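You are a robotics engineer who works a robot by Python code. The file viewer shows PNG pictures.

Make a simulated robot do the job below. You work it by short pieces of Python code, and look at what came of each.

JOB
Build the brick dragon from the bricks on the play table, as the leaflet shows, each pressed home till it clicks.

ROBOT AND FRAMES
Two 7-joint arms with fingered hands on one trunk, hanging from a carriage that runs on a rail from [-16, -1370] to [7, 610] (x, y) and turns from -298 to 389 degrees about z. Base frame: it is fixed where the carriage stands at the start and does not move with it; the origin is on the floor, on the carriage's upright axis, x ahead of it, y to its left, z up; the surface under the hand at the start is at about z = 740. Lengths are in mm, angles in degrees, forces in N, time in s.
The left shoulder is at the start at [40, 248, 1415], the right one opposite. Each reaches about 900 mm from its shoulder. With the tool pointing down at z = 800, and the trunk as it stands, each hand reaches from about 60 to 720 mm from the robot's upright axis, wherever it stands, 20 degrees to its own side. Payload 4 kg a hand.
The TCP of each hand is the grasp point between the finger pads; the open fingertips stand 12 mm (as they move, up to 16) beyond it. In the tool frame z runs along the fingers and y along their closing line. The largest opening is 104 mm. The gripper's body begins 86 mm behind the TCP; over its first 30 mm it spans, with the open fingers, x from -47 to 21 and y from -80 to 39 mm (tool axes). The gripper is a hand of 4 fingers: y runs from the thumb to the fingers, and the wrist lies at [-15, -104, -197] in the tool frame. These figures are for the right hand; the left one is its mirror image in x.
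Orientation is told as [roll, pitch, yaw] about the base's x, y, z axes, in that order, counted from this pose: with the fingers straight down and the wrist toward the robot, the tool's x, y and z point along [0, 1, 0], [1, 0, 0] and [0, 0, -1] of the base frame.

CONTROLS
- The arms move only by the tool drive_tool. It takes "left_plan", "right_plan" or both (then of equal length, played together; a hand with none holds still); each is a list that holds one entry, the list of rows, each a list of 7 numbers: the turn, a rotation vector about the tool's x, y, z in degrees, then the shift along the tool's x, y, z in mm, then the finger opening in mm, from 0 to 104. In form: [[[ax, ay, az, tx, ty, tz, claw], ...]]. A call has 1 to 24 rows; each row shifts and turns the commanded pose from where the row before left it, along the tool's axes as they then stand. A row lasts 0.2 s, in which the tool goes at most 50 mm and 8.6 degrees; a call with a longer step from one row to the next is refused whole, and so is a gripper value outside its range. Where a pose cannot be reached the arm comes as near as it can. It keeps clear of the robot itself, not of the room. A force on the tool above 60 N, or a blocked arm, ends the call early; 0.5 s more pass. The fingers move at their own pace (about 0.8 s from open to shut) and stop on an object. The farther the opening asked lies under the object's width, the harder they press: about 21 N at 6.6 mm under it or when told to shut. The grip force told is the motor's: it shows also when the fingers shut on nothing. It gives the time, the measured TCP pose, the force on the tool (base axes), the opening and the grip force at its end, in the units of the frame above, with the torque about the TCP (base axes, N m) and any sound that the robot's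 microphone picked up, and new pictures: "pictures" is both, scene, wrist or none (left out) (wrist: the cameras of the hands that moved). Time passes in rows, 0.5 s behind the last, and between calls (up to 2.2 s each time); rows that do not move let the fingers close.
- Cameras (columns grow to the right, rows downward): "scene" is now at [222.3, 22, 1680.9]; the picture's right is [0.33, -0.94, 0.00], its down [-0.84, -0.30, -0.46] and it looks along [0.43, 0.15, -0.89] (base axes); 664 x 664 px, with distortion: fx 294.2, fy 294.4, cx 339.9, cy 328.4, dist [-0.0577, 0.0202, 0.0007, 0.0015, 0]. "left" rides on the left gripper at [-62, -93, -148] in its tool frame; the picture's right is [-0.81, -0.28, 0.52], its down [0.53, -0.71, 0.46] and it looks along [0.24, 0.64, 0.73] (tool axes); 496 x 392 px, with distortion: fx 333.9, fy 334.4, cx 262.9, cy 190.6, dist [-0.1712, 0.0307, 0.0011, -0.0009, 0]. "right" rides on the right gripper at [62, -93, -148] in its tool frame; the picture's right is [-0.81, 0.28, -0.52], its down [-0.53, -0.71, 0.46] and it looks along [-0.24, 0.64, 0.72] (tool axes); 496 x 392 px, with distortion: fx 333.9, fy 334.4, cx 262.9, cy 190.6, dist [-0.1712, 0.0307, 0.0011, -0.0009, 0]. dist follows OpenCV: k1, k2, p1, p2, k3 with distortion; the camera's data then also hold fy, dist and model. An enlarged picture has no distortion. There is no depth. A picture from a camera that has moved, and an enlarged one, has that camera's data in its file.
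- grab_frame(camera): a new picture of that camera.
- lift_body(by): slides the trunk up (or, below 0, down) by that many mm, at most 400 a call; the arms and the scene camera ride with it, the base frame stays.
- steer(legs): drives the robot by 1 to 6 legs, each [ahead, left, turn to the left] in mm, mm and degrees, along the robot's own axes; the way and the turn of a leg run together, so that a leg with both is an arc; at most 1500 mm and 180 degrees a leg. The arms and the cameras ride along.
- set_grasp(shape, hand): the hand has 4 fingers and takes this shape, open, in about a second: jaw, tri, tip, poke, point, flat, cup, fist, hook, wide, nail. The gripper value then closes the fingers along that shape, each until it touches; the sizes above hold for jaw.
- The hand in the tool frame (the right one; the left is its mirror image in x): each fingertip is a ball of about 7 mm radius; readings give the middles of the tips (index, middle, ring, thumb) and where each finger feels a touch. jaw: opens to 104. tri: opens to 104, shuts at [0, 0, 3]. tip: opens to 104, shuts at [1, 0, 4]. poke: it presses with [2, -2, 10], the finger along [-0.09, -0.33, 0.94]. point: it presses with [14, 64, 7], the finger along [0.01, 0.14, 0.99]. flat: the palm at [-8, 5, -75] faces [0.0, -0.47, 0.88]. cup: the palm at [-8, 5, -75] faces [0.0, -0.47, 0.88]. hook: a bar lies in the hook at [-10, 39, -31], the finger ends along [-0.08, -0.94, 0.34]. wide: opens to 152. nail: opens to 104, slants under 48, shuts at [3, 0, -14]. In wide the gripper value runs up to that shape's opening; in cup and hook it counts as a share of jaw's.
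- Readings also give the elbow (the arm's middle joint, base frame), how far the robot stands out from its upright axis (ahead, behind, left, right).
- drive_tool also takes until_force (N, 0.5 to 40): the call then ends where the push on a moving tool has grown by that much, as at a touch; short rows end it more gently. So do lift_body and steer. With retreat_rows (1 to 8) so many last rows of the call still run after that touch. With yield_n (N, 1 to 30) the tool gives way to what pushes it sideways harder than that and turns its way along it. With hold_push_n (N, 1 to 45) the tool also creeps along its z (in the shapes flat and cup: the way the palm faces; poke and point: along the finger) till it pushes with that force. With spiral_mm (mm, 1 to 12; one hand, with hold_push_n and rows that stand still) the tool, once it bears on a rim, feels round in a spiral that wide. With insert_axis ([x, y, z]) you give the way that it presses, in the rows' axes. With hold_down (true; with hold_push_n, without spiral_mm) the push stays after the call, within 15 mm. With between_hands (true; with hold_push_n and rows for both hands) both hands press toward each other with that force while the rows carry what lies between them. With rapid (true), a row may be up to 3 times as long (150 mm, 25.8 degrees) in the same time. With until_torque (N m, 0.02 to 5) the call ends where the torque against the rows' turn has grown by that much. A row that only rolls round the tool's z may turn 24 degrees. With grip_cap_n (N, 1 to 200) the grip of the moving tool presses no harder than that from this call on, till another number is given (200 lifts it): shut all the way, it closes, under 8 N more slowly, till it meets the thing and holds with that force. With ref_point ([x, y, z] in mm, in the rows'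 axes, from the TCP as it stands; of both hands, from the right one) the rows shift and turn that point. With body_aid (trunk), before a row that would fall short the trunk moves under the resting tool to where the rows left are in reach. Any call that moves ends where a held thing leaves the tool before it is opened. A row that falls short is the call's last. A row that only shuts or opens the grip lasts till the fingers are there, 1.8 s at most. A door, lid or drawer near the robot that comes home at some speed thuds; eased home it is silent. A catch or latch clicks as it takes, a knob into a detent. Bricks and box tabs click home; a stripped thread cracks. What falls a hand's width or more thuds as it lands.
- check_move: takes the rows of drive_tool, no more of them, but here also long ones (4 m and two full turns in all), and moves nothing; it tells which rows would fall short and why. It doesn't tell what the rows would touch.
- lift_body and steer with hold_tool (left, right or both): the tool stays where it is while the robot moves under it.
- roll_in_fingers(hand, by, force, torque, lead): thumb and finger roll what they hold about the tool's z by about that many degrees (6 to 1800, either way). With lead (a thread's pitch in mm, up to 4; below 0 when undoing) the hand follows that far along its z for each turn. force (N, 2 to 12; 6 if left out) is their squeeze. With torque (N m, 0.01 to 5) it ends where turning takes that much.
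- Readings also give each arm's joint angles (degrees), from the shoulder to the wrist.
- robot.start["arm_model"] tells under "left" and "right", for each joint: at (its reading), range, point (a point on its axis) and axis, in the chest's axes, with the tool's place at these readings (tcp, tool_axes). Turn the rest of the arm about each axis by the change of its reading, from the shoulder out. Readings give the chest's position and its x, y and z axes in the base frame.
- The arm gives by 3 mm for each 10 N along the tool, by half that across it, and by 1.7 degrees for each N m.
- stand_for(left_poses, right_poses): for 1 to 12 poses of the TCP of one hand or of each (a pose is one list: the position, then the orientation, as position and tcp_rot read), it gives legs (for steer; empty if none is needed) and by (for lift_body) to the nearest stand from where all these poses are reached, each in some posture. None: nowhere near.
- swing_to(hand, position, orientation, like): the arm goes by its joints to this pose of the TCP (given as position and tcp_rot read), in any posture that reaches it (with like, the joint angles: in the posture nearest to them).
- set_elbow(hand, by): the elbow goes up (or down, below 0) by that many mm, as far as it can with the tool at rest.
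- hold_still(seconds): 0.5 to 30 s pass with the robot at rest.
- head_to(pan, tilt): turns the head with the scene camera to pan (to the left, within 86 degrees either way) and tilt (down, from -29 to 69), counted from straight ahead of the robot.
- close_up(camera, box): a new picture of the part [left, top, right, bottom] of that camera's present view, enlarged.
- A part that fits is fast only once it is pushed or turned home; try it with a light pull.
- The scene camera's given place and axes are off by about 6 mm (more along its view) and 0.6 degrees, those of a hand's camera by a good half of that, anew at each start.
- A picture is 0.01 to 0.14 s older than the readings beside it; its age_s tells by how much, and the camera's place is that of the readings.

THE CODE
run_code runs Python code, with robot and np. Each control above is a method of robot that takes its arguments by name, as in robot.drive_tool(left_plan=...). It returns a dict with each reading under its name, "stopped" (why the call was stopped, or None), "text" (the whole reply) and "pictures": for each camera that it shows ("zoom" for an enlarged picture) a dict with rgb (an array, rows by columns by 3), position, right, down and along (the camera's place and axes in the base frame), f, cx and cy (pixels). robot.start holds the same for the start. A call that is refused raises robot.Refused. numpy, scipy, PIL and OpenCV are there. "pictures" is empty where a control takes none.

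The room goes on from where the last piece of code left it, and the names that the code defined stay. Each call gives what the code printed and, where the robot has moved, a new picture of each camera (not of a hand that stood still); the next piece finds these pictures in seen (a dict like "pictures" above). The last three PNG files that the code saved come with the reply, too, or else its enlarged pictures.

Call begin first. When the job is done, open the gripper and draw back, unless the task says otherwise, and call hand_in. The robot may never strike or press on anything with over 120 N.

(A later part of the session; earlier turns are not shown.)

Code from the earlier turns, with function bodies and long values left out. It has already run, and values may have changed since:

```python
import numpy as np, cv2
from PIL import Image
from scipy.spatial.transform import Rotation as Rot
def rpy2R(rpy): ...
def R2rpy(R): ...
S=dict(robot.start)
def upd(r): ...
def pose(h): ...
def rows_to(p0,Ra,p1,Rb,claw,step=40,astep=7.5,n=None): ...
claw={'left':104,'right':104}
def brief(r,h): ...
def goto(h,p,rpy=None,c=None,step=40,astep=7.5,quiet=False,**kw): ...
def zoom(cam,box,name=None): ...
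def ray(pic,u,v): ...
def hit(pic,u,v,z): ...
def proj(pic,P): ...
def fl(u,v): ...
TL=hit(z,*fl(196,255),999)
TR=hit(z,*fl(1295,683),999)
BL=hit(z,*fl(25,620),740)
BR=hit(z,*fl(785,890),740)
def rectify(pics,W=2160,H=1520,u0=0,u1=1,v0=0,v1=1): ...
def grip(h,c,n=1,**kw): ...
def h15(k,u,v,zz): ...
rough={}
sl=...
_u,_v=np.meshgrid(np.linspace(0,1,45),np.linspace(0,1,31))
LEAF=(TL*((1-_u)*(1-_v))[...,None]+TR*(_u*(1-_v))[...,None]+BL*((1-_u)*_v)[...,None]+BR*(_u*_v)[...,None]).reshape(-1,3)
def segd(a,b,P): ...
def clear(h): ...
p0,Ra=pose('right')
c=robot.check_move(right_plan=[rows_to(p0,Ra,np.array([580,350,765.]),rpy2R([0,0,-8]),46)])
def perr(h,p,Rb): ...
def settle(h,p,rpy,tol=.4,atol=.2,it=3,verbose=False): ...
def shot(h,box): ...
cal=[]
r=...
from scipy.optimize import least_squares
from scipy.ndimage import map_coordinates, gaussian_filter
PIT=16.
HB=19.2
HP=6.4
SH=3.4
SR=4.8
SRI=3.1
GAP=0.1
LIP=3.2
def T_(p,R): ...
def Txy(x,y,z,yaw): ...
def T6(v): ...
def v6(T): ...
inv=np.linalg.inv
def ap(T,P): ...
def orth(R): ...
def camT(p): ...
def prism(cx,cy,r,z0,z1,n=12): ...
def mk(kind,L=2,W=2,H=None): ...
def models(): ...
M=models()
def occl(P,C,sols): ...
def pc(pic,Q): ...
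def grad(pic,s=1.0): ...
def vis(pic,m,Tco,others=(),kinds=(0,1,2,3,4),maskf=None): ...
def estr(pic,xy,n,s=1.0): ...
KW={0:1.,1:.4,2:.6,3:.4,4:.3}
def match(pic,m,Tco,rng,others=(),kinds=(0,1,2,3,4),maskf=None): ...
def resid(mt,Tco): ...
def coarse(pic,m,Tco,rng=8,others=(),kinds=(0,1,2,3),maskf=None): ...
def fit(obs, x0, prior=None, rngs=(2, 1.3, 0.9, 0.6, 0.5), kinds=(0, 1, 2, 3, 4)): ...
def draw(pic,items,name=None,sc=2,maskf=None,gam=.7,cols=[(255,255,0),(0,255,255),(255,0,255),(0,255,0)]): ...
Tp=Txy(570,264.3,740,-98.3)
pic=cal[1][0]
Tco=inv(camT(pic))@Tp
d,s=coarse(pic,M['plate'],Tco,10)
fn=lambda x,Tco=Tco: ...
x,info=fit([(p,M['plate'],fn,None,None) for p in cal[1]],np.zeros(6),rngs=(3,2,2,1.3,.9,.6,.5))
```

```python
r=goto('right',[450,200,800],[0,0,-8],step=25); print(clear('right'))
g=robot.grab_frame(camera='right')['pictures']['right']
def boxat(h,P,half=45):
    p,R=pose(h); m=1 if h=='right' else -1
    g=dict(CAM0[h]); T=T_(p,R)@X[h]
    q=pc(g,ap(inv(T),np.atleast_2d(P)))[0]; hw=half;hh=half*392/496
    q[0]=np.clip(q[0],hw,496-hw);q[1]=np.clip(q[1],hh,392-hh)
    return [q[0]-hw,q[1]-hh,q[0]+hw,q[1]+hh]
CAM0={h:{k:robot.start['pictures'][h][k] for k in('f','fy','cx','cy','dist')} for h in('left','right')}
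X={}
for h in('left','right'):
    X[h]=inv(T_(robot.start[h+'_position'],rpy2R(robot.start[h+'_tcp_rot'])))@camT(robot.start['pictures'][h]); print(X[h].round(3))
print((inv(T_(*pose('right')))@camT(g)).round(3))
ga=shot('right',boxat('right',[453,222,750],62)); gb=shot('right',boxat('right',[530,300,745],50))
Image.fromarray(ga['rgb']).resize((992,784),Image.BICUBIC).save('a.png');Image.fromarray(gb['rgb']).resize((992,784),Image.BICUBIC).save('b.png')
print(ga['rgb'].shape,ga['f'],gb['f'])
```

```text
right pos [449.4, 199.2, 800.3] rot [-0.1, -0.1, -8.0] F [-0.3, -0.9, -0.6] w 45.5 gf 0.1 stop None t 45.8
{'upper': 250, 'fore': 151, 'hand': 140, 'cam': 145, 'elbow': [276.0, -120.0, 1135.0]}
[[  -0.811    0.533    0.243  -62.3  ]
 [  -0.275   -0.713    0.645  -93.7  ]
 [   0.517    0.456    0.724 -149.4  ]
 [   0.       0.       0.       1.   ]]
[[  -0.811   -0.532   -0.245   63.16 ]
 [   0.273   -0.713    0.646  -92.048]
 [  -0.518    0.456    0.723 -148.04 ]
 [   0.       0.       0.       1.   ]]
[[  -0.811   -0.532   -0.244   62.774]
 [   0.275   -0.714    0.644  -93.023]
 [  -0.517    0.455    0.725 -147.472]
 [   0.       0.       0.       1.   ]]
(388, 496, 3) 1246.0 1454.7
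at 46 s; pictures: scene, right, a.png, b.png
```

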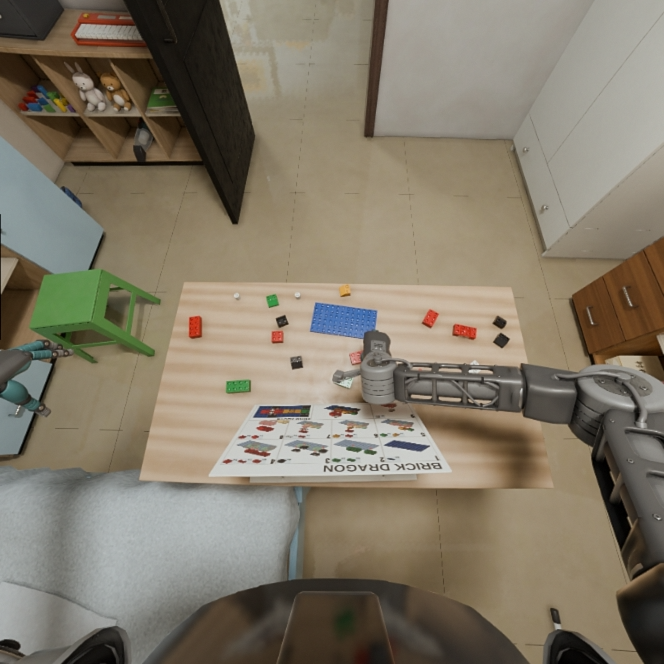

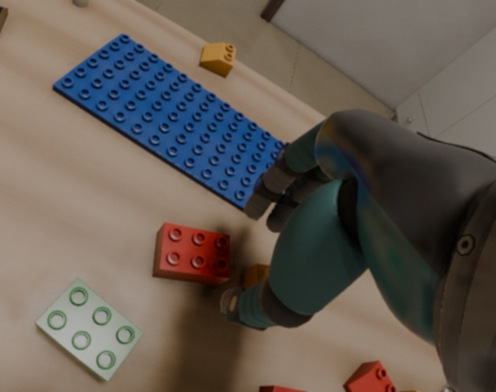

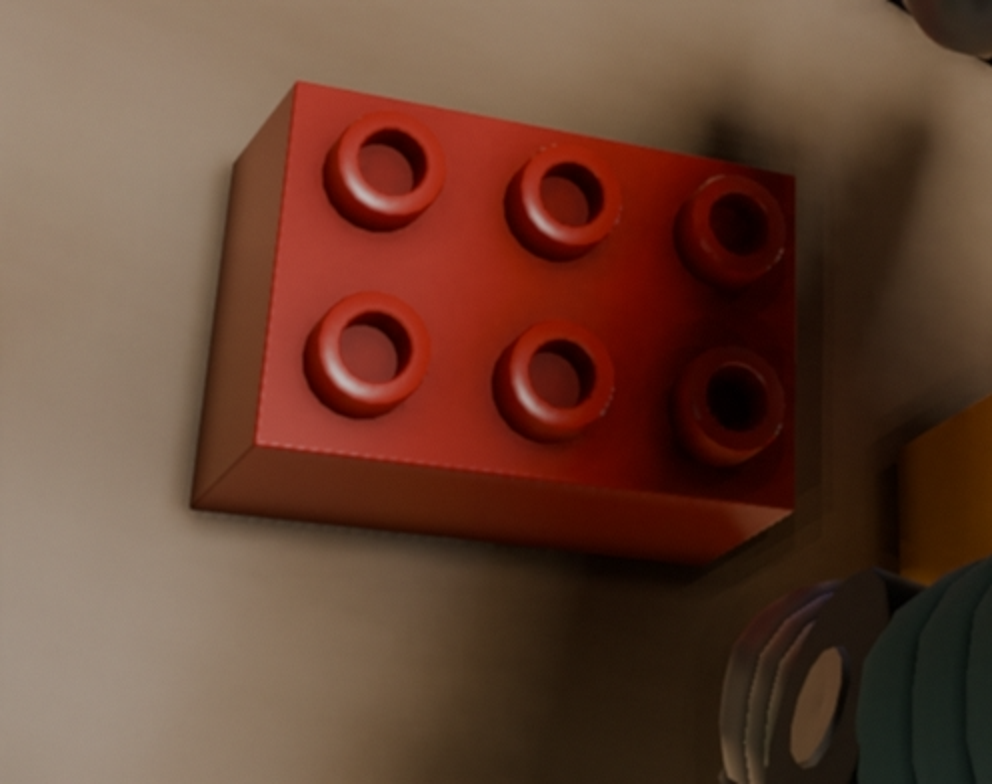

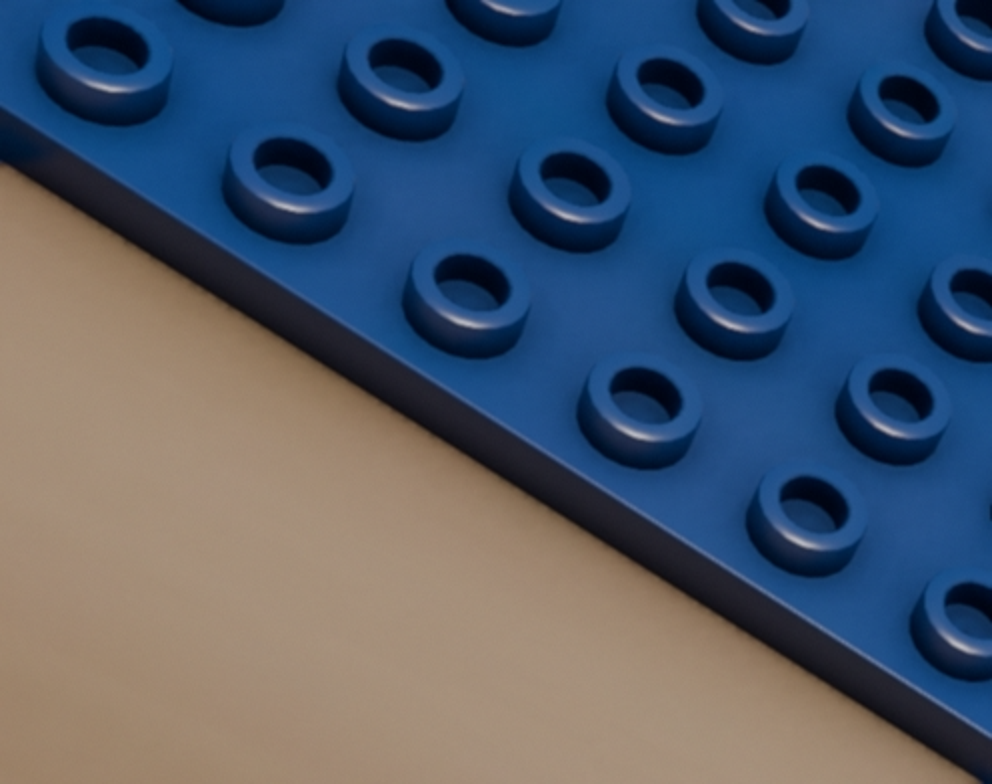

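```python
def pnp(pic,P,uv,sc=2):
    uv=(np.array(uv,float)+.5)/sc-.5;K=np.array([[pic['f'],0,pic['cx']],[0,pic['f'],pic['cy']],[0,0,1]])
    ok,rv,tv=cv2.solvePnP(np.array(P,float),uv,K,None,flags=cv2.SOLVEPNP_SQPNP);return T_(tv[:,0],cv2.Rodrigues(rv)[0])
a,b=23.9,15.9
Tb=pnp(ga,[(-a,b,HB),(a,b,HB),(a,-b,HB),(-a,-b,HB),(-a,-b,0),(a,-b,0),(-a,b,0)],[(297,81),(795,176),(794,511),(256,444),(191,508),(705,563),(233,163)])
print(v6(camT(ga)@Tb))
for HB in (18.4,18.8,19.2,19.6,20):
    m=mk('b',3,2);x,info=fit([(ga,m,lambda x:Tb@T6(x),None,None)],np.zeros(6),kinds=(0,2),rngs=(1,.6,.4));print(HB,v6(camT(ga)@Tb@T6(x)).round(2),info)
HB=19.2;m=mk('b',3,2);x,info=fit([(ga,m,lambda x:Tb@T6(x),None,None)],np.zeros(6),kinds=(0,2),rngs=(1,.6,.4));Tb=Tb@T6(x)
def cscore(pic,m,T,r,z,front=False):
    t=np.arange(40)*2*np.pi/40;C=inv(T)[:3,3];out=[]
    for sx,sy in m['studs']:
        P=np.c_[sx+r*np.cos(t),sy+r*np.sin(t),z+0*t];Tn=np.c_[-np.sin(t),np.cos(t),0*t]
        if front: k=(C[0]-sx)*np.cos(t)+(C[1]-sy)*np.sin(t)>0;P=P[k];Tn=Tn[k]
        q=pc(pic,ap(T,P));tt=pc(pic,ap(T,P+.1*Tn))-q;tt/=np.linalg.norm(tt,axis=1)[:,None]
        out.append(estr(pic,q[:,None],np.c_[-tt[:,1],tt[:,0]]).mean())
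    return np.mean(out)
res=sorted([(cscore(ga,m,Tb,r,HB+z),round(r,1),round(z,1)) for r in np.arange(2.4,3.6,.1) for z in np.arange(2,6,.2)])[::-1];print(res[:4])
res=sorted([(cscore(ga,m,Tb,r,HB,True),round(r,1)) for r in np.arange(4,5.6,.1)])[::-1];print(res[:3])
for c in cal+[[ga]]: print(v6(inv(T_(*c[0]['tcp']))@camT(c[0])).round(2))
draw(ga,[(m,Tb)],'a.png');
```

```text
[ 4.59429042e+02  2.21353964e+02  7.30178208e+02 -8.92145257e-02
  2.85901397e-01 -7.62941829e+01]
18.4 [ 4.5937e+02  2.2164e+02  7.3107e+02 -5.2000e-01  1.3300e+00 -7.6390e+01] {'n': 286, 'nv': 288, 'inl': 0.98, 'med': 0.062, 'sd': [0.14, 0.14, 0.29, 0.26, 0.27, 0.15]}
18.8 [ 4.5955e+02  2.2155e+02  7.3044e+02 -4.2000e-01  1.0700e+00 -7.6440e+01] {'n': 287, 'nv': 288, 'inl': 0.99, 'med': 0.05, 'sd': [0.13, 0.13, 0.28, 0.25, 0.25, 0.14]}
19.2 [ 4.5974e+02  2.2147e+02  7.2983e+02 -3.3000e-01  7.7000e-01 -7.6490e+01] {'n': 290, 'nv': 291, 'inl': 0.99, 'med': 0.054, 'sd': [0.13, 0.13, 0.28, 0.25, 0.25, 0.14]}
19.6 [ 4.5996e+02  2.2138e+02  7.2918e+02 -2.3000e-01  4.6000e-01 -7.6520e+01] {'n': 289, 'nv': 291, 'inl': 0.99, 'med': 0.062, 'sd': [0.13, 0.14, 0.29, 0.25, 0.25, 0.14]}
20 [ 4.6018e+02  2.2128e+02  7.2850e+02 -1.3000e-01  1.4000e-01 -7.6570e+01] {'n': 293, 'nv': 294, 'inl': 0.99, 'med': 0.077, 'sd': [0.13, 0.15, 0.3, 0.25, 0.25, 0.14]}
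[(np.float64(0.2674805341291042), np.float64(3.0), np.float64(3.8)), (np.float64(0.2618992237013198), np.float64(3.0), np.float64(4.0)), (np.float64(0.2596778713461549), np.float64(3.1), np.float64(3.8)), (np.float64(0.2593391332011393), np.float64(3.1), np.float64(3.6))]
[(np.float64(0.28627435976041776), np.float64(4.8)), (np.float64(0.27248017830844534), np.float64(4.9)), (np.float64(0.25391087774196514), np.float64(4.7))]
[  63.89  -92.72 -148.04  -33.51   48.16  142.39]
[  64.11  -91.73 -147.29  -33.45   48.28  142.56]
[  64.19  -91.86 -146.11  -33.27   48.37  142.46]
[  62.77  -93.02 -147.47  -33.35   48.22  142.54]
at 46 s; pictures: a.png
```

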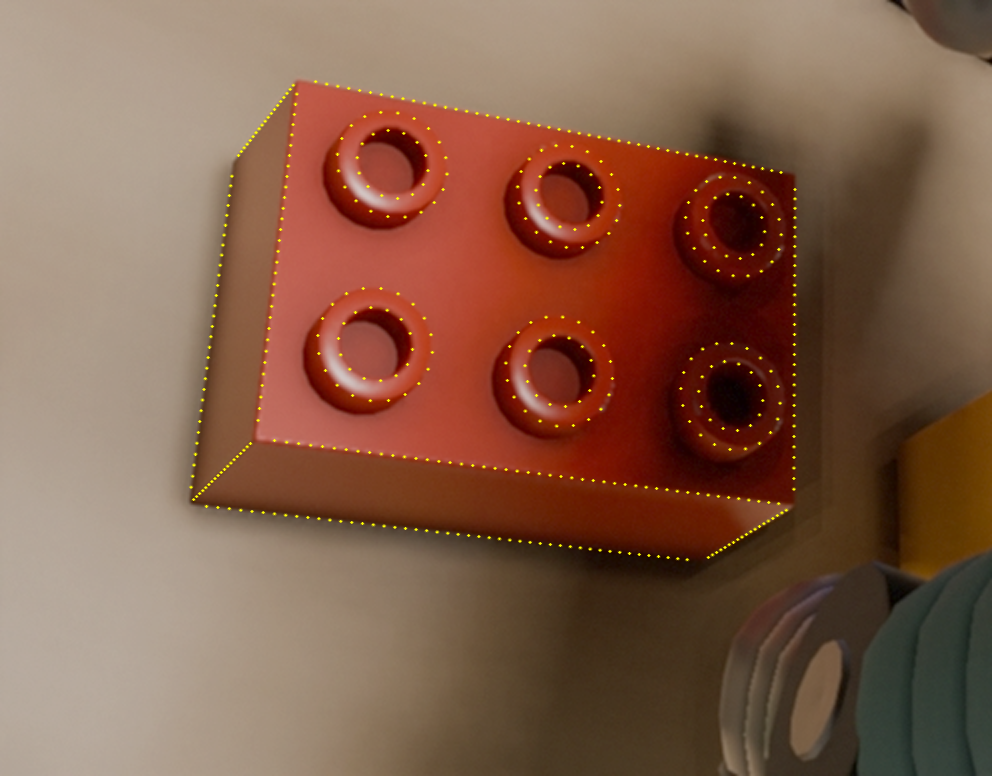

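```python
np.set_printoptions(suppress=True,precision=2,linewidth=160)
SH=3.7;SRI=3.0;M=models();KW={0:1.,1:.15,2:.6,3:.6,4:.4}
cal.append([gb,shot('right',[40,20,300,225])])
for p,a in [([500,230,850],[0,0,-8]),([530,200,800],[0,0,15]),([520,260,820],[0,0,-40]),([560,180,830],[0,0,45]),([540,220,830],[12,0,-8]),([520,220,820],[0,15,-8]),([540,240,820],[-10,-12,-8]),([550,230,795],[0,0,-8])]:
    r=goto('right',p,a,step=25,astep=6); r=upd(robot.hold_still(seconds=.5)); print(clear('right'))
    cal.append([shot('right',boxat('right',ap(Tp,np.array([[u,0,0.]]))[0],85)) for u in(-55,40)])
```

```text
right pos [503.3, 230.0, 847.4] rot [-0.1, 0.0, -8.0] F [-0.4, -0.7, -0.2] w 45.5 gf 0.1 stop None t 46.9
{'upper': 253, 'fore': 207, 'hand': 210, 'cam': 216, 'elbow': [302.0, -92.0, 1155.0]}
right pos [528.6, 200.8, 799.7] rot [0.1, 0.1, 15.1] F [-0.2, 0.3, 0.1] w 45.5 gf 0.1 stop None t 49.4
{'upper': 268, 'fore': 215, 'hand': 211, 'cam': 194, 'elbow': [294.0, -116.0, 1166.0]}
right pos [520.8, 260.1, 820.1] rot [0.1, 0.2, -40.1] F [0.0, -0.1, 0.0] w 45.5 gf 0.1 stop None t 52.3
{'upper': 193, 'fore': 189, 'hand': 214, 'cam': 238, 'elbow': [303.0, 3.0, 1119.0]}
right pos [558.8, 180.9, 829.7] rot [-0.2, -0.2, 44.9] F [-0.1, 0.2, 0.5] w 45.5 gf 0.1 stop None t 56.3
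{'upper': 307, 'fore': 285, 'hand': 252, 'cam': 229, 'elbow': [317.0, -129.0, 1236.0]}
right pos [540.4, 220.3, 832.8] rot [12.0, 0.3, -8.1] F [-0.7, -0.1, 1.1] w 45.5 gf 0.0 stop None t 59.2
{'upper': 253, 'fore': 209, 'hand': 235, 'cam': 238, 'elbow': [280.0, -116.0, 1143.0]}
right pos [518.5, 219.8, 820.9] rot [0.2, 15.0, -8.0] F [-0.6, 0.2, -0.3] w 45.5 gf 0.0 stop None t 60.9
{'upper': 249, 'fore': 232, 'hand': 212, 'cam': 261, 'elbow': [303.0, -80.0, 1157.0]}
right pos [541.0, 239.8, 817.5] rot [-9.9, -12.2, -8.3] F [0.0, -0.4, 0.2] w 45.5 gf 0.1 stop None t 62.9
{'upper': 218, 'fore': 193, 'hand': 197, 'cam': 196, 'elbow': [311.0, -28.0, 1136.0]}
right pos [550.7, 229.0, 795.9] rot [0.0, 0.1, -7.7] F [-0.3, -0.7, -0.6] w 45.5 gf 0.1 stop None t 64.4
{'upper': 231, 'fore': 206, 'hand': 226, 'cam': 228, 'elbow': [300.0, -63.0, 1139.0]}
at 65 s; pictures: scene, right, 104_zoom.png, 107_zoom.png, 108_zoom.png
```

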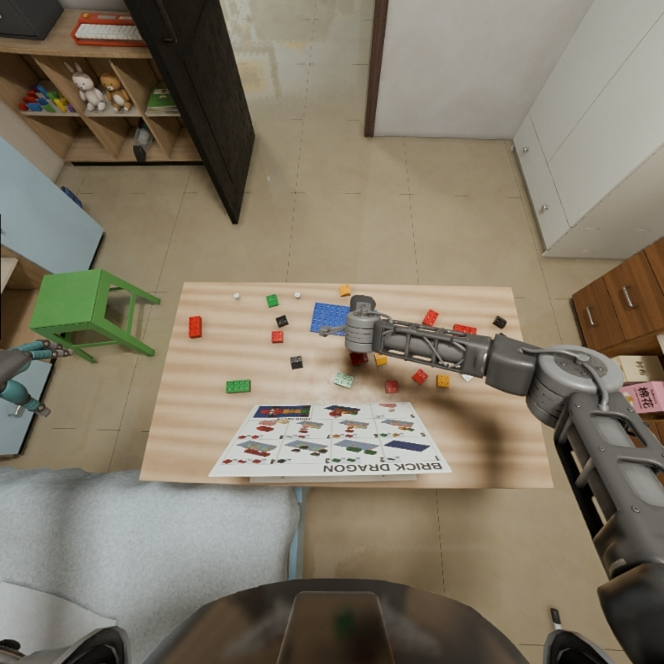

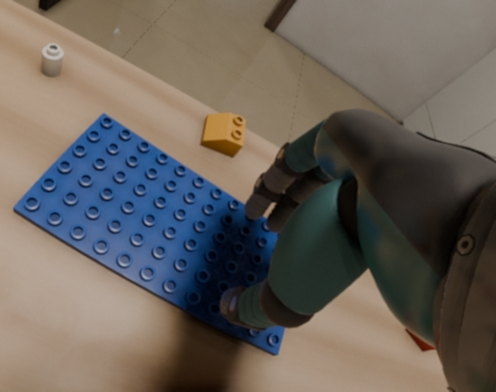

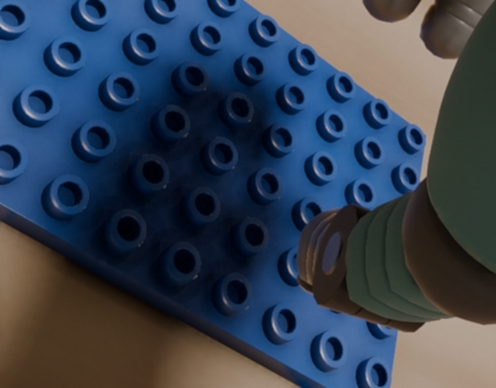

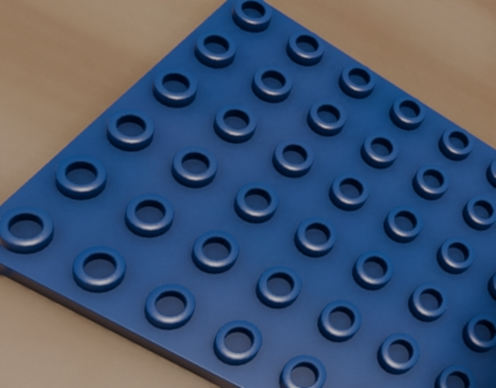

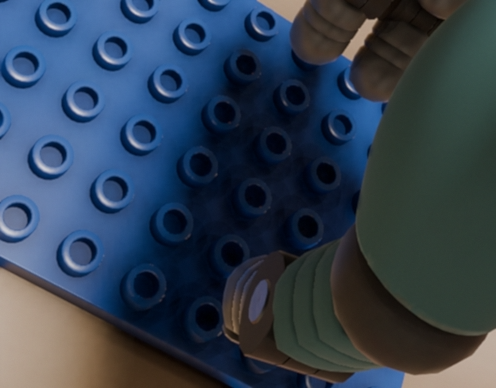

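```python
HANDPOLY={'right':np.array([(330,105),(270,150),(240,205),(250,225),(268,238),(262,278),(216,288),(216,318),(262,335),(305,332),(370,275),(430,330),(445,392),(560,392),(560,100)],np.float32)}
def mkmask(h,poly):
    im=np.zeros((392,496),np.uint8);cv2.fillPoly(im,[np.round(poly).astype(np.int32)],1)
    def f(Q):
        q=np.round(pc(CAM0[h],Q)).astype(int);return im[q[:,1].clip(0,391),q[:,0].clip(0,495)]>0
    return f
mR=mkmask('right',HANDPOLY['right'])
def fitplate6(pics,Tw,mf,Xc=np.eye(4)):
    best=None
    for dz in (0,):
        Tco=inv(camT(pics[0])@Xc)@Tw
        d,s=coarse(pics[0],M['plate'],Tco,7,maskf=mf);Tco[:2,3]+=d
        x,info=fit([(p,M['plate'],lambda x:Tco@T6(x),None,mf) for p in pics],np.zeros(6),rngs=(2,1.5,1.2,1,.7,.5,.4),kinds=(0,2,3,4))
    return Tco@T6(x),info
Tp=Txy(576,264,730,-98.3)
calT=[]
for c in cal:
    T,info=fitplate6(c,Tp,mR);calT.append(T);W=camT(c[0])@T
    print(W[:3,3],Rot.from_matrix(W[:3,:3]).as_euler('xyz',degrees=True),info['inl'],info['med'],info['n'])
draw(cal[-1][0],[(M['plate'],calT[-1])],'a.png',maskf=mR);
```

```text
[574.49 264.55 732.79] [ -0.69  -0.28 -98.1 ] 0.76 0.144 3135
[574.76 263.86 731.63] [ -0.63  -0.08 -98.2 ] 0.75 0.147 2727
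[574.53 264.59 730.97] [ -0.54  -0.01 -98.02] 0.8 0.141 2618
[574.6  264.11 731.12] [ -0.09  -0.33 -98.2 ] 0.59 0.196 2719
[574.41 265.13 731.91] [ -0.25  -0.32 -97.99] 0.79 0.127 2714
[574.86 265.02 733.64] [ -0.18  -0.44 -98.05] 0.78 0.117 2221
[573.7  262.93 732.68] [ -0.71  -0.12 -98.14] 0.85 0.118 2478
[573.23 265.86 731.89] [ -0.48  -0.03 -97.89] 0.83 0.14 2771
[574.48 264.95 733.19] [ -0.31  -0.37 -98.05] 0.83 0.129 2489
[572.41 264.97 732.18] [ -0.57  -0.25 -98.06] 0.83 0.117 2260
[577.01 262.3  733.38] [ -0.17  -0.18 -98.09] 0.8 0.121 2284
[575.04 264.17 732.95] [ -0.44  -0.45 -98.11] 0.85 0.116 1809
at 65 s; pictures: a.png
```

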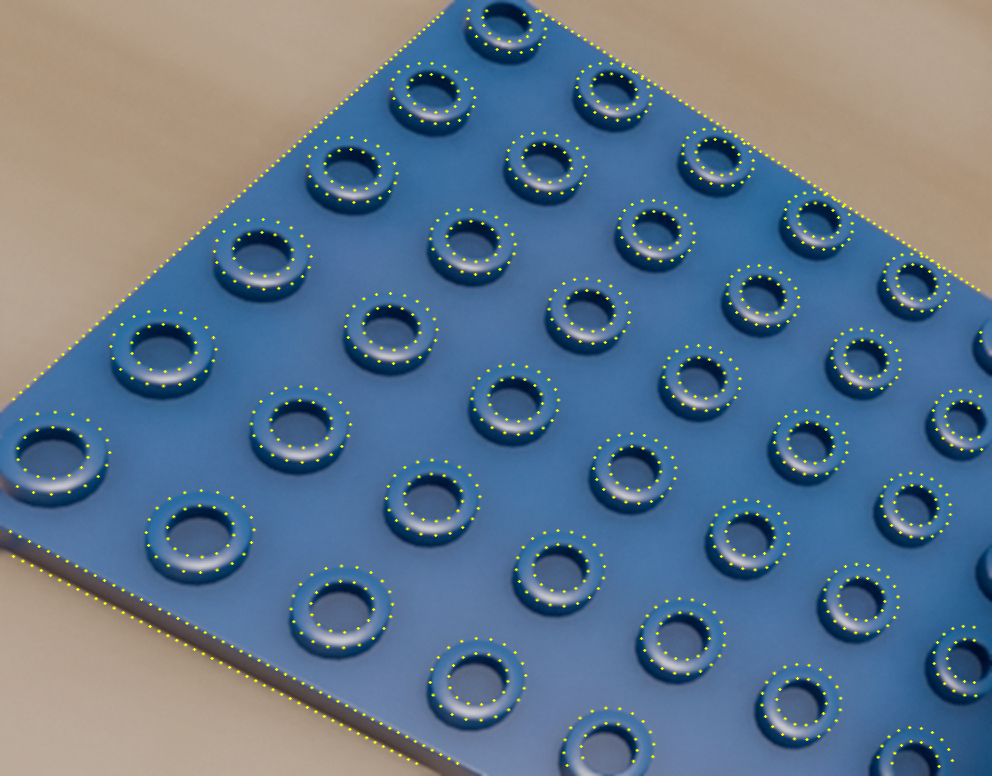

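```python
def handeye(cal,calT,h,src):
    X0=X[h]
    def A(c): return T_(*c[0]['tcp'])@X0 if src=='tcp' else camT(c[0])
    def f(x,full=False):
        out=[];Tw=Txy(x[6],x[7],x[8],x[9])
        for c,T in zip(cal,calT):
            Ttrue=Tw@inv(T)@inv(X0@T6(x[:6])); Tread=A(c)@inv(X0)
            out.append(np.r_[Tread[:3,3]-Ttrue[:3,3],np.degrees(Rot.from_matrix(Tread[:3,:3]@Ttrue[:3,:3].T).as_rotvec())])
        out=np.array(out)
        return out if full else np.r_[(out*[1,1,1,5,5,5]).ravel(),x[:3]/3*.7,x[3:6]/.35*.7]
    s=least_squares(f,np.r_[np.zeros(6),575,264,732,-98.1]);print(src,s.x);print(f(s.x,True));print('sd',f(s.x,True).std(0),'par sd',.7*np.sqrt(np.diag(inv(s.jac.T@s.jac))))
    return s.x
print(np.array([v6(inv(T_(*c[0]['tcp']))@camT(c[0])) for c in cal]).mean(0),np.array([v6(inv(T_(*c[0]['tcp']))@camT(c[0])) for c in cal]).std(0))
xa=handeye(cal,calT,'right','tcp');xb=handeye(cal,calT,'right','cam')
```

```text
[  63.33  -92.56 -147.9   -33.37   48.32  142.49] [0.69 1.18 0.86 0.1  0.08 0.08]
tcp [  4.42   2.08  -6.3    0.44  -0.08   0.14 572.26 262.23 739.2  -97.99]
[[ 0.6   0.26  0.38  0.13  0.2  -0.06]
 [-0.46 -0.95 -0.33  0.2   0.18 -0.03]
 [-0.99 -0.88  0.24  0.17  0.14 -0.01]
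 [ 0.04  0.99 -0.39 -0.17 -0.37 -0.1 ]
 [ 0.8   0.82  0.72 -0.11 -0.09 -0.05]
 [-0.36 -0.69  0.44 -0.05 -0.13 -0.  ]
 [ 0.93 -1.14 -0.22 -0.08  0.3   0.01]
 [ 0.54  0.62 -1.7   0.47  0.27  0.23]
 [ 0.57  0.73 -0.26 -0.09  0.   -0.02]
 [-0.68 -0.04  1.2  -0.16  0.18  0.02]
 [-0.1   0.2   0.21 -0.1  -0.2   0.1 ]
 [-0.89  0.09 -0.29 -0.13  0.15 -0.06]]
sd [0.65 0.72 0.69 0.19 0.2  0.08] par sd [0.99 0.91 1.13 0.1  0.09 0.14 0.61 0.61 1.44 0.19]
cam [  3.11  -0.14  -6.04   0.35   0.09   0.29 573.31 264.23 739.22 -98.15]
[[ 0.36  0.38  0.55 -0.01  0.29 -0.02]
 [ 0.25 -0.56 -0.97  0.17  0.2  -0.12]
 [-0.17  0.03 -1.6   0.23  0.11  0.06]
 [-0.6   0.13 -0.98 -0.15 -0.29 -0.12]
 [-0.24  1.01 -0.3  -0.11 -0.13  0.09]
 [ 0.19  0.17  1.53 -0.1  -0.09  0.03]
 [-0.38 -0.46  0.62 -0.11  0.27 -0.06]
 [ 0.02 -0.17 -0.79  0.47  0.35  0.19]
 [-0.3  -0.34  0.67 -0.16 -0.05 -0.05]
 [-0.25  0.39  0.4  -0.03  0.17 -0.04]
 [ 0.86 -0.66  0.24  0.   -0.24  0.11]
 [ 0.25  0.07  0.63 -0.22  0.07 -0.03]]
sd [0.38 0.46 0.88 0.19 0.21 0.09] par sd [0.99 0.91 1.13 0.1  0.09 0.14 0.61 0.61 1.44 0.19]
at 65 s; pictures: none, as the robot has not moved
```

```python
XC={'right':T6((xa[:6]+xb[:6])/2),'left':np.eye(4)}
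Tp=Txy(572.8,263.2,739.2,-98.07)
def tcpT(pic,w=.5):
    h=pic['h'];A=T_(*pic['tcp']);B=camT(pic)@inv(X[h]);return A@T6(w*v6(inv(A)@B))
def XT(h): return X[h]@XC[h]
def rel(h,d=(0,0,0),a=(0,0,0),n=1,hold=1,**kw):
    p,R=pose(h);d=np.array(d,float);Rb=Rot.from_rotvec(np.radians(a)).as_matrix()@R
    rows=rows_to(p,R,p+d,Rb,claw[h],n=n)+[[0,0,0,0,0,0,claw[h]]]*hold
    return upd(robot.drive_tool(**{h+'_plan':[rows]},**kw))
def vtcp(pics,Tw,mf,Tco=None):
    h=pics[0]['h']
    if Tco is None:
        Tco=inv(tcpT(pics[0])@XT(h))@Tw; d,s=coarse(pics[0],M['plate'],Tco,4,maskf=mf);Tco[:2,3]+=d
    x,info=fit([(p,M['plate'],lambda x:Tco@T6(x),None,mf) for p in pics],np.zeros(6),rngs=(1.5,1,.7,.5,.4),kinds=(0,2,3,4))
    return Tw@inv(Tco@T6(x))@inv(XT(h))
tot=np.zeros(3)
for d in [(0,0,0),(1,0,0),(1,0,0),(-1,0,0),(-1,0,0),(0,1,0),(0,1,0),(0,-2,0),(0,0,-10),(0,0,-10),(0,0,20),(0,0,0)]:
    r=rel('right',d);tot+=d
    ps=[shot('right',b) for b in([10,105,190,250],[120,180,300,322])]
    T=vtcp(ps,Tp,mR);print(d,'vis',T[:3,3]-tot,R2rpy(T[:3,:3]),'read',pose('right')[0]-tot,'cam',(camT(ps[0])@inv(X['right']))[:3,3]-tot)
Image.fromarray(ps[1]['rgb']).resize((248,194)).save('a.png')
```

```text
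(0, 0, 0) vis [549.87 230.06 795.27] [ 0.24 -0.05 -7.63] read [549.3 229.8 795. ] cam [549.9  230.3  795.68]
(1, 0, 0) vis [549.95 230.1  795.21] [ 0.24 -0.03 -7.62] read [550.2 229.9 795.9] cam [549.45 229.79 795.  ]
(1, 0, 0) vis [549.91 230.12 795.21] [ 0.23 -0.04 -7.62] read [551.3 229.5 795.1] cam [549.8  229.2  794.27]
(-1, 0, 0) vis [549.59 230.31 794.5 ] [ 0.24 -0.04 -7.64] read [549.5 231.  794.8] cam [550.6  230.36 794.14]
(-1, 0, 0) vis [549.08 229.41 794.6 ] [ 0.24 -0.03 -7.64] read [549.9 229.9 794.6] cam [550.07 229.72 793.94]
(0, 1, 0) vis [549.07 229.6  794.6 ] [ 0.25 -0.02 -7.61] read [549.7 228.7 795.1] cam [549.14 229.69 794.77]
(0, 1, 0) vis [548.93 229.58 795.41] [ 0.25 -0.03 -7.62] read [549.4 229.2 796.1] cam [549.43 230.42 795.89]
(0, -2, 0) vis [550.1  229.72 794.52] [ 0.23 -0.03 -7.63] read [550.1 229.2 795.5] cam [549.45 228.85 793.77]
(0, 0, -10) vis [550.33 230.82 794.82] [ 0.21  0.09 -7.65] read [551.5 230.2 793.9] cam [551.26 230.48 794.81]
(0, 0, -10) vis [550.93 230.56 795.14] [ 0.21  0.17 -7.6 ] read [551.1 230.3 794.3] cam [549.96 231.36 795.37]
(0, 0, 20) vis [550.27 231.3  794.91] [ 0.27 -0.06 -7.61] read [550.5 231.  795.1] cam [549.96 231.33 795.3 ]
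(0, 0, 0) vis [550.65 231.22 794.91] [ 0.25 -0.03 -7.62] read [550.8 230.8 795.1] cam [550.31 231.15 795.31]
at 72 s; pictures: scene, a.png
```

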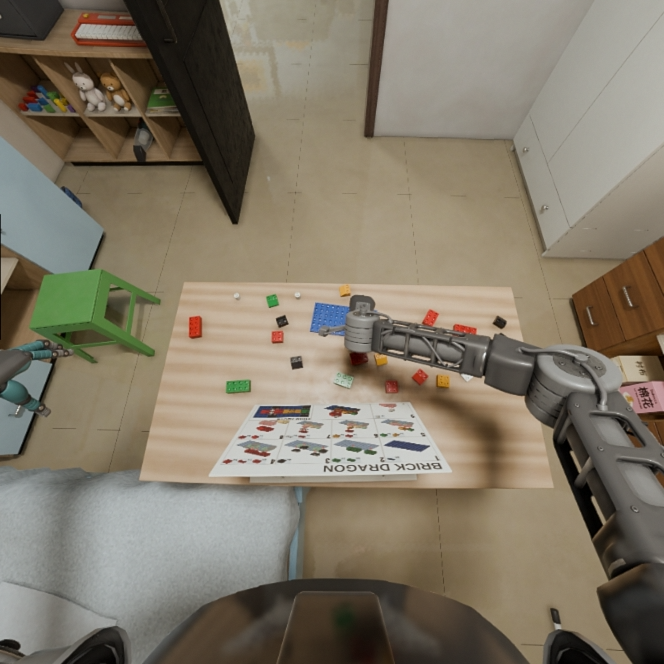

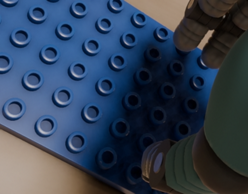

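```python
r=goto('right',[535,115,790],[0,0,-8],c=32,step=25)
r=goto('right',[535,115,760],[0,0,-8],step=15)
r=rel('right',(0,0,-14),n=14,hold=0,until_force=2.5); brief(r,'right'); print(r['text'])
r=upd(robot.hold_still(seconds=.5)); brief(r,'right')
ps=[shot('right',b) for b in([40,60,220,200],[110,110,290,252])]
T=vtcp(ps,Tp,mR);print('vis',T[:3,3],R2rpy(T[:3,:3]))
tz=shot('right',[200,170,340,330])
im=draw(tz,[],None)
for t in S['right_fingertips']:
    Q=ap(inv(XT('right')),np.array([t]));q=pc(tz,Q)[0]*2+.5;cv2.circle(im,(int(q[0]),int(q[1])),int(7*2*tz['f']/Q[0,2]),(0,255,0),1)
    Q=ap(inv(X['right']),np.array([t]));q=pc(tz,Q)[0]*2+.5;cv2.circle(im,(int(q[0]),int(q[1])),int(7*2*tz['f']/Q[0,2]),(255,0,0),1)
Image.fromarray(im).save('a.png')
r=rel('right',(0,0,40),n=3); brief(r,'right')
```

```text
right pos [535.2, 116.0, 789.3] rot [0.1, -0.2, -8.2] F [1.0, -0.3, 0.6] w 32.0 gf 0.0 stop None t 73.2
right pos [533.7, 112.3, 760.5] rot [0.0, 0.3, -8.2] F [-0.8, 0.2, 0.2] w 31.6 gf 0.0 stop None t 74.2
right pos [534.7, 111.3, 751.9] rot [0.0, 0.3, -8.2] F [-0.9, 0.1, 1.1] w 31.6 gf 0.0 stop stopped in row 13 (right hand): the force on the tool changed by as much as was asked; the commanded pose now lies on the row's line, as far along as the tool got t 77.2
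clock: 77.2
left_position: [332.3, 836.0, 1001.3]
left_tcp_rot: [0.0, -0.1, 0.0]
left_wrist_force: [0.2, -0.3, 0.6]
left_moment: [-0.01, 0.0, -0.02]
left_gripper_width: 103.8
left_gripper_force: 0.1
left_shape: jaw
left_fingertips: [[-6.1, 58.6, 1.9], [11.1, 59.2, 4.1], [27.8, 60.1, 1.0], [0.3, -58.8, 2.6]]
left_joint angles: [-48.9, 43.0, 53.2, 119.8, 68.7, -62.7, -11.0]
left_elbow: [-112.4, 763.4, 1156.7]
right_position: [534.7, 111.3, 751.9]
right_tcp_rot: [0.0, 0.3, -8.2]
right_wrist_force: [-0.9, 0.1, 1.1]
right_moment: [0.0, 0.05, 0.01]
right_gripper_width: 31.6
right_gripper_force: 0.0
right_shape: tri
right_fingertips: [[9.2, 23.1, 3.6], [-9.1, 23.1, 2.6], [-24.9, -7.4, -55.1], [-0.4, -23.8, 2.9]]
right_touch: [-, -, -, [4.4, -27.0, 12.3]]
right_joint angles: [53.0, 35.4, -99.0, 85.6, 14.6, -54.3, 94.4]
right_elbow: [267.0, -135.2, 1141.1]
right joints allow a turn about the tool's z of: [120.0, -140.0]
trunk travel left (down, up): [-438.0, 325.0]
robot x, y, heading: [-1.0, 278.2, -0.0]
stands out: [590.0, 185.0, 619.0, 486.0]
chest position: [3.3, 277.7, 1314.7]
chest axes: [[1.0, 0.0001, 0.0001], [-0.0001, 1.0, 0.0], [-0.0001, 0.0, 1.0]]
head pan, tilt: [0.0, 68.7]
stopped in row 13 (right hand): the force on the tool changed by as much as was asked; the commanded pose now lies on the row's line, as far along as the tool got
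right pos [534.7, 111.2, 751.8] rot [0.0, 0.3, -8.2] F [-0.2, -0.8, 0.9] w 32.7 gf 0.1 stop None t 77.8
vis [533.14 113.01 753.06] [-0.56  0.58 -8.31]
right pos [534.0, 112.1, 792.2] rot [0.0, 0.3, -8.1] F [-0.3, -0.1, -0.7] w 31.2 gf 0.0 stop None t 78.8
at 79 s; pictures: scene, right, a.png
```

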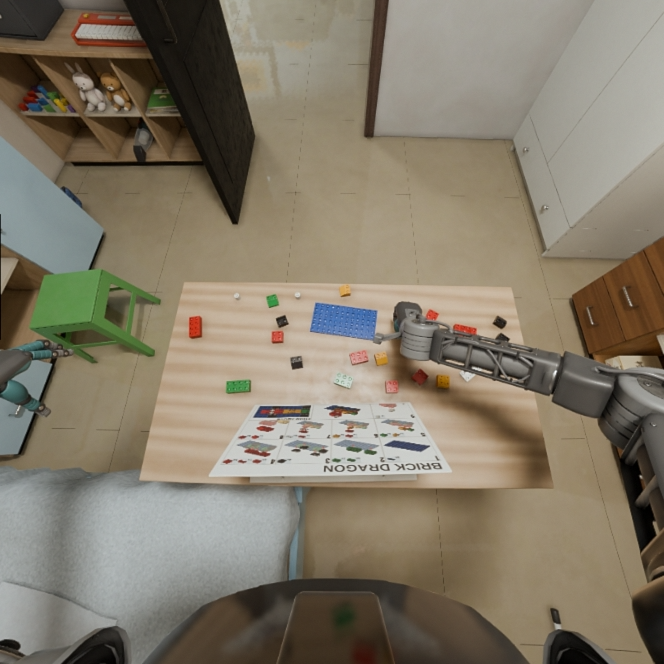

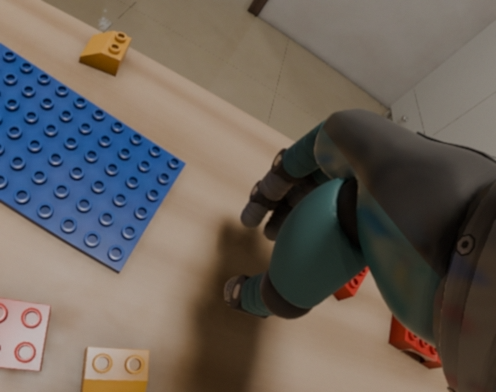

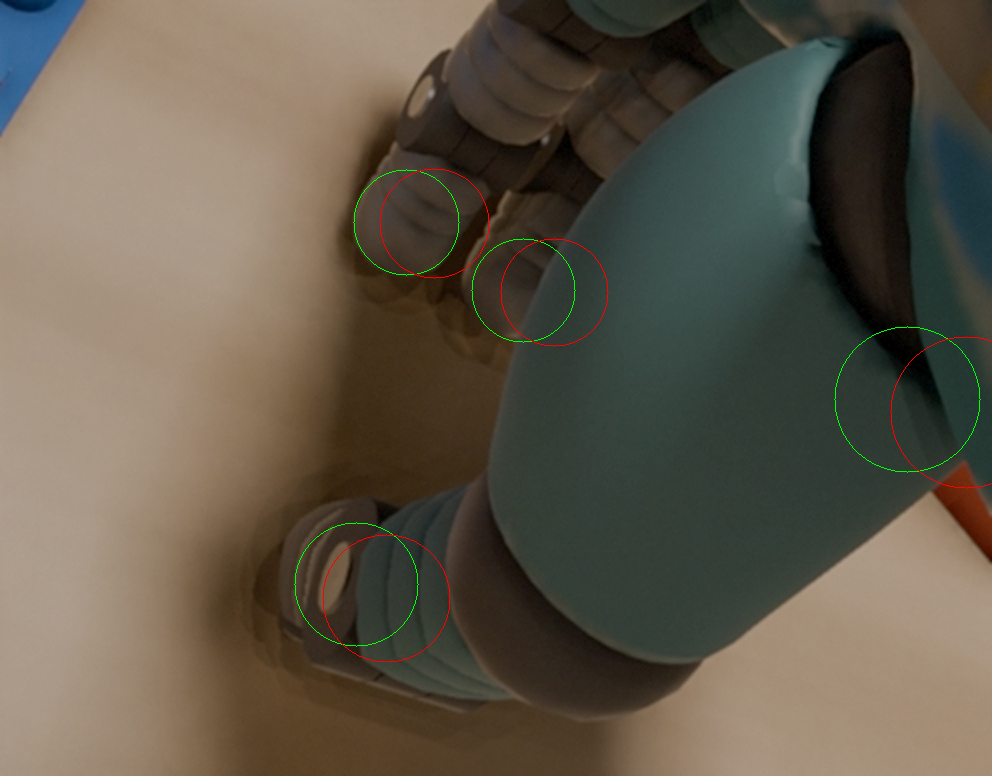

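```python
ZT=739.4;PL=Txy(572.8,263.2,ZT,-98.07);placed=[]
def goto(h,p,rpy=None,c=None,step=30,astep=7.5,quiet=False,**kw):
    p0,Ra=pose(h)
    Rb=Ra if rpy is None else (rpy2R(rpy) if np.ndim(rpy)==1 else rpy)
    if c is not None: claw[h]=c
    rows=rows_to(p0,Ra,np.array(p,float),Rb,claw[h],step,astep)
    ch=[rows[i:i+6] for i in range(0,len(rows),6)];ch[-1]=ch[-1]+[[0,0,0,0,0,0,claw[h]]]*2
    for c_ in ch:
        r=upd(robot.drive_tool(**{h+'_plan':[c_]},**kw));cl=clear(h)
        if r['stopped']: brief(r,h);raise Exception('stopped: '+r['stopped'])
        if min(cl['upper'],cl['fore']+25)<95: raise Exception('near leaflet %s'%cl)
    if not quiet: print(h,'at',r[h+'_position'],r[h+'_tcp_rot'],cl)
    if np.linalg.norm(pose(h)[0]-p)>6: raise Exception('fell short: '+r['text'])
    return r
BASEP=np.array([(335,105),(312,140),(312,186),(283,212),(268,250),(264,280),(266,322),(305,332),(370,278),(430,330),(445,392),(600,392),(600,100)],float)
MIR=515.
def handmask(h,held=False):
    im=np.zeros((392,496),np.uint8);mi=(lambda p:p) if h=='right' else (lambda p:np.c_[MIR-p[:,0],p[:,1]])
    cv2.fillPoly(im,[np.round(mi(BASEP)).astype(np.int32)],1);t=np.arange(16)*np.pi/8;ci=np.c_[np.cos(t),np.sin(t)]
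    tips=np.array(S[h+'_fingertips']);Q=ap(inv(XT(h)),tips);q=pc(CAM0[h],Q)
    def hull(k,r,pp,pr): cv2.fillConvexPoly(im,cv2.convexHull(np.round(np.r_[q[k]+ci*r*334/Q[k,2],mi(np.array([pp],float))+ci*pr]).astype(np.int32)),1)
    hull(3,10,(288,298),26)
    if not held:
        hull(0,9.5,(305,160),24);hull(1,9.5,(320,190),24)
    def f(Q):
        q=np.round(pc(CAM0[h],Q)).astype(int);return im[q[:,1].clip(0,391),q[:,0].clip(0,495)]>0
    f.im=im;return f
def boxat(h,P,half=45):
    q=pc(CAM0[h],ap(inv(T_(*pose(h))@XT(h)),np.atleast_2d(P)))[0]; hw=half;hh=half*392/496
    q[0]=np.clip(q[0],hw,496-hw);q[1]=np.clip(q[1],hh,392-hh)
    return [q[0]-hw,q[1]-hh,q[0]+hw,q[1]+hh]
def yawof(T): return np.degrees(np.arctan2(T[1,0],T[0,0]))
def locate(n,h,rng=7,dy=(-4,-2,0,2,4),png='a.png',half=None,zs=1.):
    m=M[n];x,y,yw=rough[n];half=half or (55 if m['L']<4 else 72)
    pic=shot(h,boxat(h,[x,y,ZT+10],half));Tt=tcpT(pic);Ci=inv(Tt@XT(h));mf=handmask(h);best=[]
    for d in dy:
        T=Ci@Txy(x,y,ZT,yw+d);s2,sc=coarse(pic,m,T,rng,maskf=mf);c=ap(T,np.array([[0,0,m['H']]]))[0];c[:2]+=s2
        o=(Tt@XT(h))[:3,3];dd=ap(Tt@XT(h),c[None])[0]-o;w=o+dd*(ZT+m['H']-o[2])/dd[2];best.append((sc,[w[0],w[1],ZT,yw+d]))
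    x0=max(best,key=lambda a:a[0])[1]
    xx,info=fit([(pic,m,lambda x:Ci@Txy(*x),None,mf)],x0,prior=lambda x:np.array([(x[2]-ZT)/zs*.4,(x[3]-x0[3])*1e-2]),rngs=(1.5,1,.7,.5,.4))
    print(n,'at',xx,info);rough[n]=[xx[0],xx[1],xx[3]]
    if png: draw(pic,[(m,Ci@Txy(*xx))],png,maskf=mf,sc=1.5)
    return Txy(*xx),Tt,info
def moverel(h,Tnow,Tdes,step=12,astep=4,hold=1,**kw):
    rows=rows_to(Tnow[:3,3],Tnow[:3,:3],Tdes[:3,3],Tdes[:3,:3],claw[h],step,astep)+[[0,0,0,0,0,0,claw[h]]]*hold
    return upd(robot.drive_tool(**{h+'_plan':[rows]},**kw))
def gpose(Tb,g,up=0): # g: (x,y,z,yaw) of the TCP in the brick's frame
    return Tb@T_([g[0],g[1],g[2]+up],rpy2R([0,0,g[3]]))
def hover(n,h,g,op,up=35,safe=830):
    x,y,yw=rough[n];T=gpose(Txy(x,y,ZT,yw),g,up);p=pose(h)[0]
    if p[2]<safe-10: goto(h,[p[0],p[1],safe],quiet=True)
    goto(h,[T[0,3],T[1,3],max(safe,T[2,3])],T[:3,:3],c=op,quiet=True);goto(h,T[:3,3],T[:3,:3],step=15)
for n in rough: rough[n][0]+=3
g=(0,0,17.5,90)
hover('g23','right',g,52)
Tb,Tt,info=locate('g23','right')
```

```text
right at [387.2, 269.2, 790.0] [0.1, 0.0, -19.3] {'upper': 184, 'fore': 95, 'hand': 82, 'cam': 95, 'elbow': [264.0, -49.0, 1091.0]}
g23 at [ 391.99  263.6   737.62 -109.47] {'n': 389, 'nv': 410, 'inl': 0.79, 'med': 0.103, 'sd': [0.2, 0.18, 0.45, 0.16]}
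at 84 s; pictures: scene, right, a.png
```

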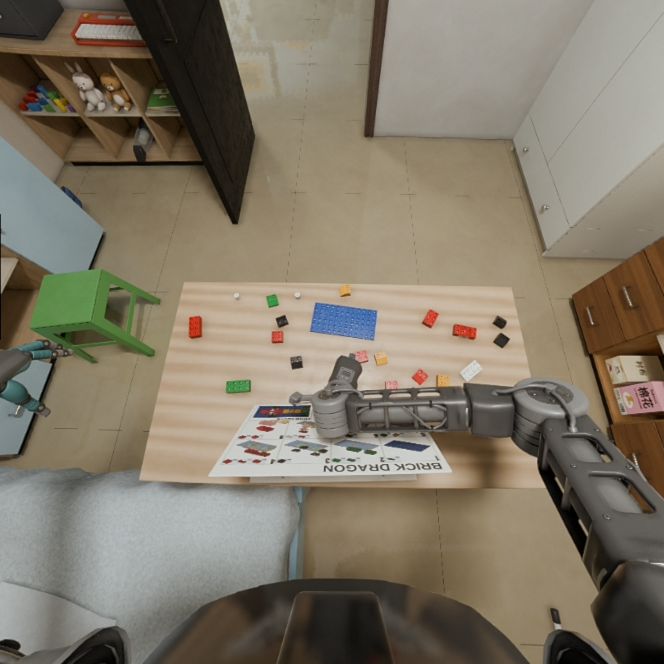

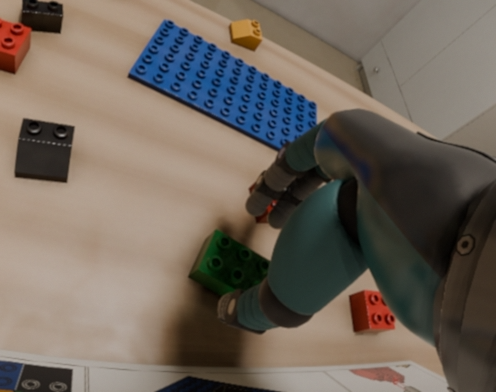

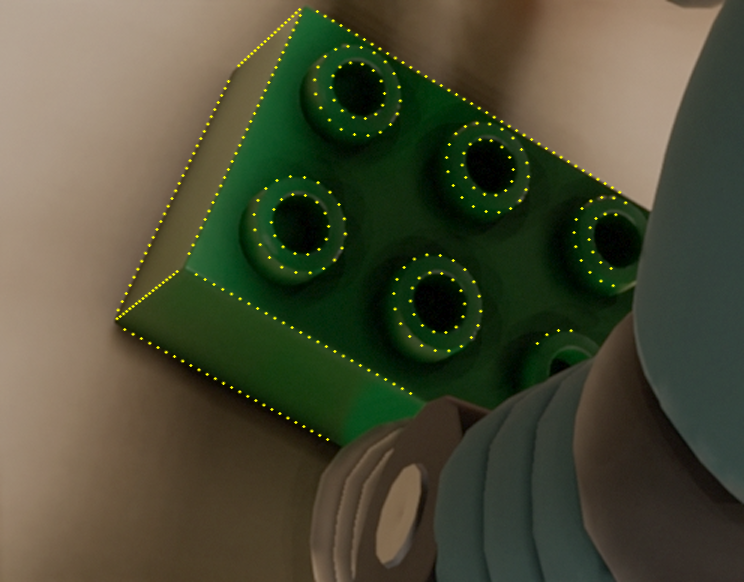

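```python
gp=seen['right'];gp2=dict(gp);Tc=camT(gp)@XC['right'];gp2.update(position=Tc[:3,3],right=Tc[:3,0],down=Tc[:3,1],along=Tc[:3,2])
print([hit(gp2,u,v,742) for u,v in[(20,360),(250,365),(400,361)]])
def descend(n,h,g,Tb,Tt,mid=12):
    r=moverel(h,Tt,gpose(Tb,g,mid+12));
    Tb,Tt,info=locate(n,h,rng=3,dy=(0,))
    D=gpose(Tb,g,mid+6);r=moverel(h,Tt,D,hold=0)
    r=moverel(h,D,gpose(Tb,g,0),step=4,until_force=4);brief(r,h);print(clear(h),r.get(h+'_touch'))
    return r
r=descend('g23','right',g,Tb,Tt)
Tb,Tt,info=locate('g23','right',rng=3,dy=(0,),png='b.png');print('brick in tool',v6(inv(Tt)@Tb)[:3])
```

```text
[array([323.93, 377.7 , 742.  ]), array([332.34, 246.74, 742.  ]), array([334.52,  95.74, 742.  ])]
g23 at [ 392.41  263.76  737.64 -109.38] {'n': 375, 'nv': 405, 'inl': 0.8, 'med': 0.099, 'sd': [0.19, 0.17, 0.44, 0.15]}
right pos [392.2, 263.3, 758.2] rot [0.1, -0.2, -19.5] F [-0.6, 0.3, 0.9] w 50.5 gf 0.1 stop stopped in row 6 (right hand): the force on the tool changed by as much as was asked; the commanded pose now lies on the row's line, as far along as the tool got t 87.0
{'upper': 174, 'fore': 82, 'hand': 71, 'cam': 82, 'elbow': [260.0, -44.0, 1080.0]} [None, [-7.8, 50.9, -0.6], None, None]
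g23 at [ 392.39  263.77  737.9  -109.31] {'n': 340, 'nv': 352, 'inl': 0.8, 'med': 0.069, 'sd': [0.21, 0.19, 0.44, 0.17]}
brick in tool [-0.19  0.11 19.7 ]
at 87 s; pictures: scene, right, a.png, b.png
```

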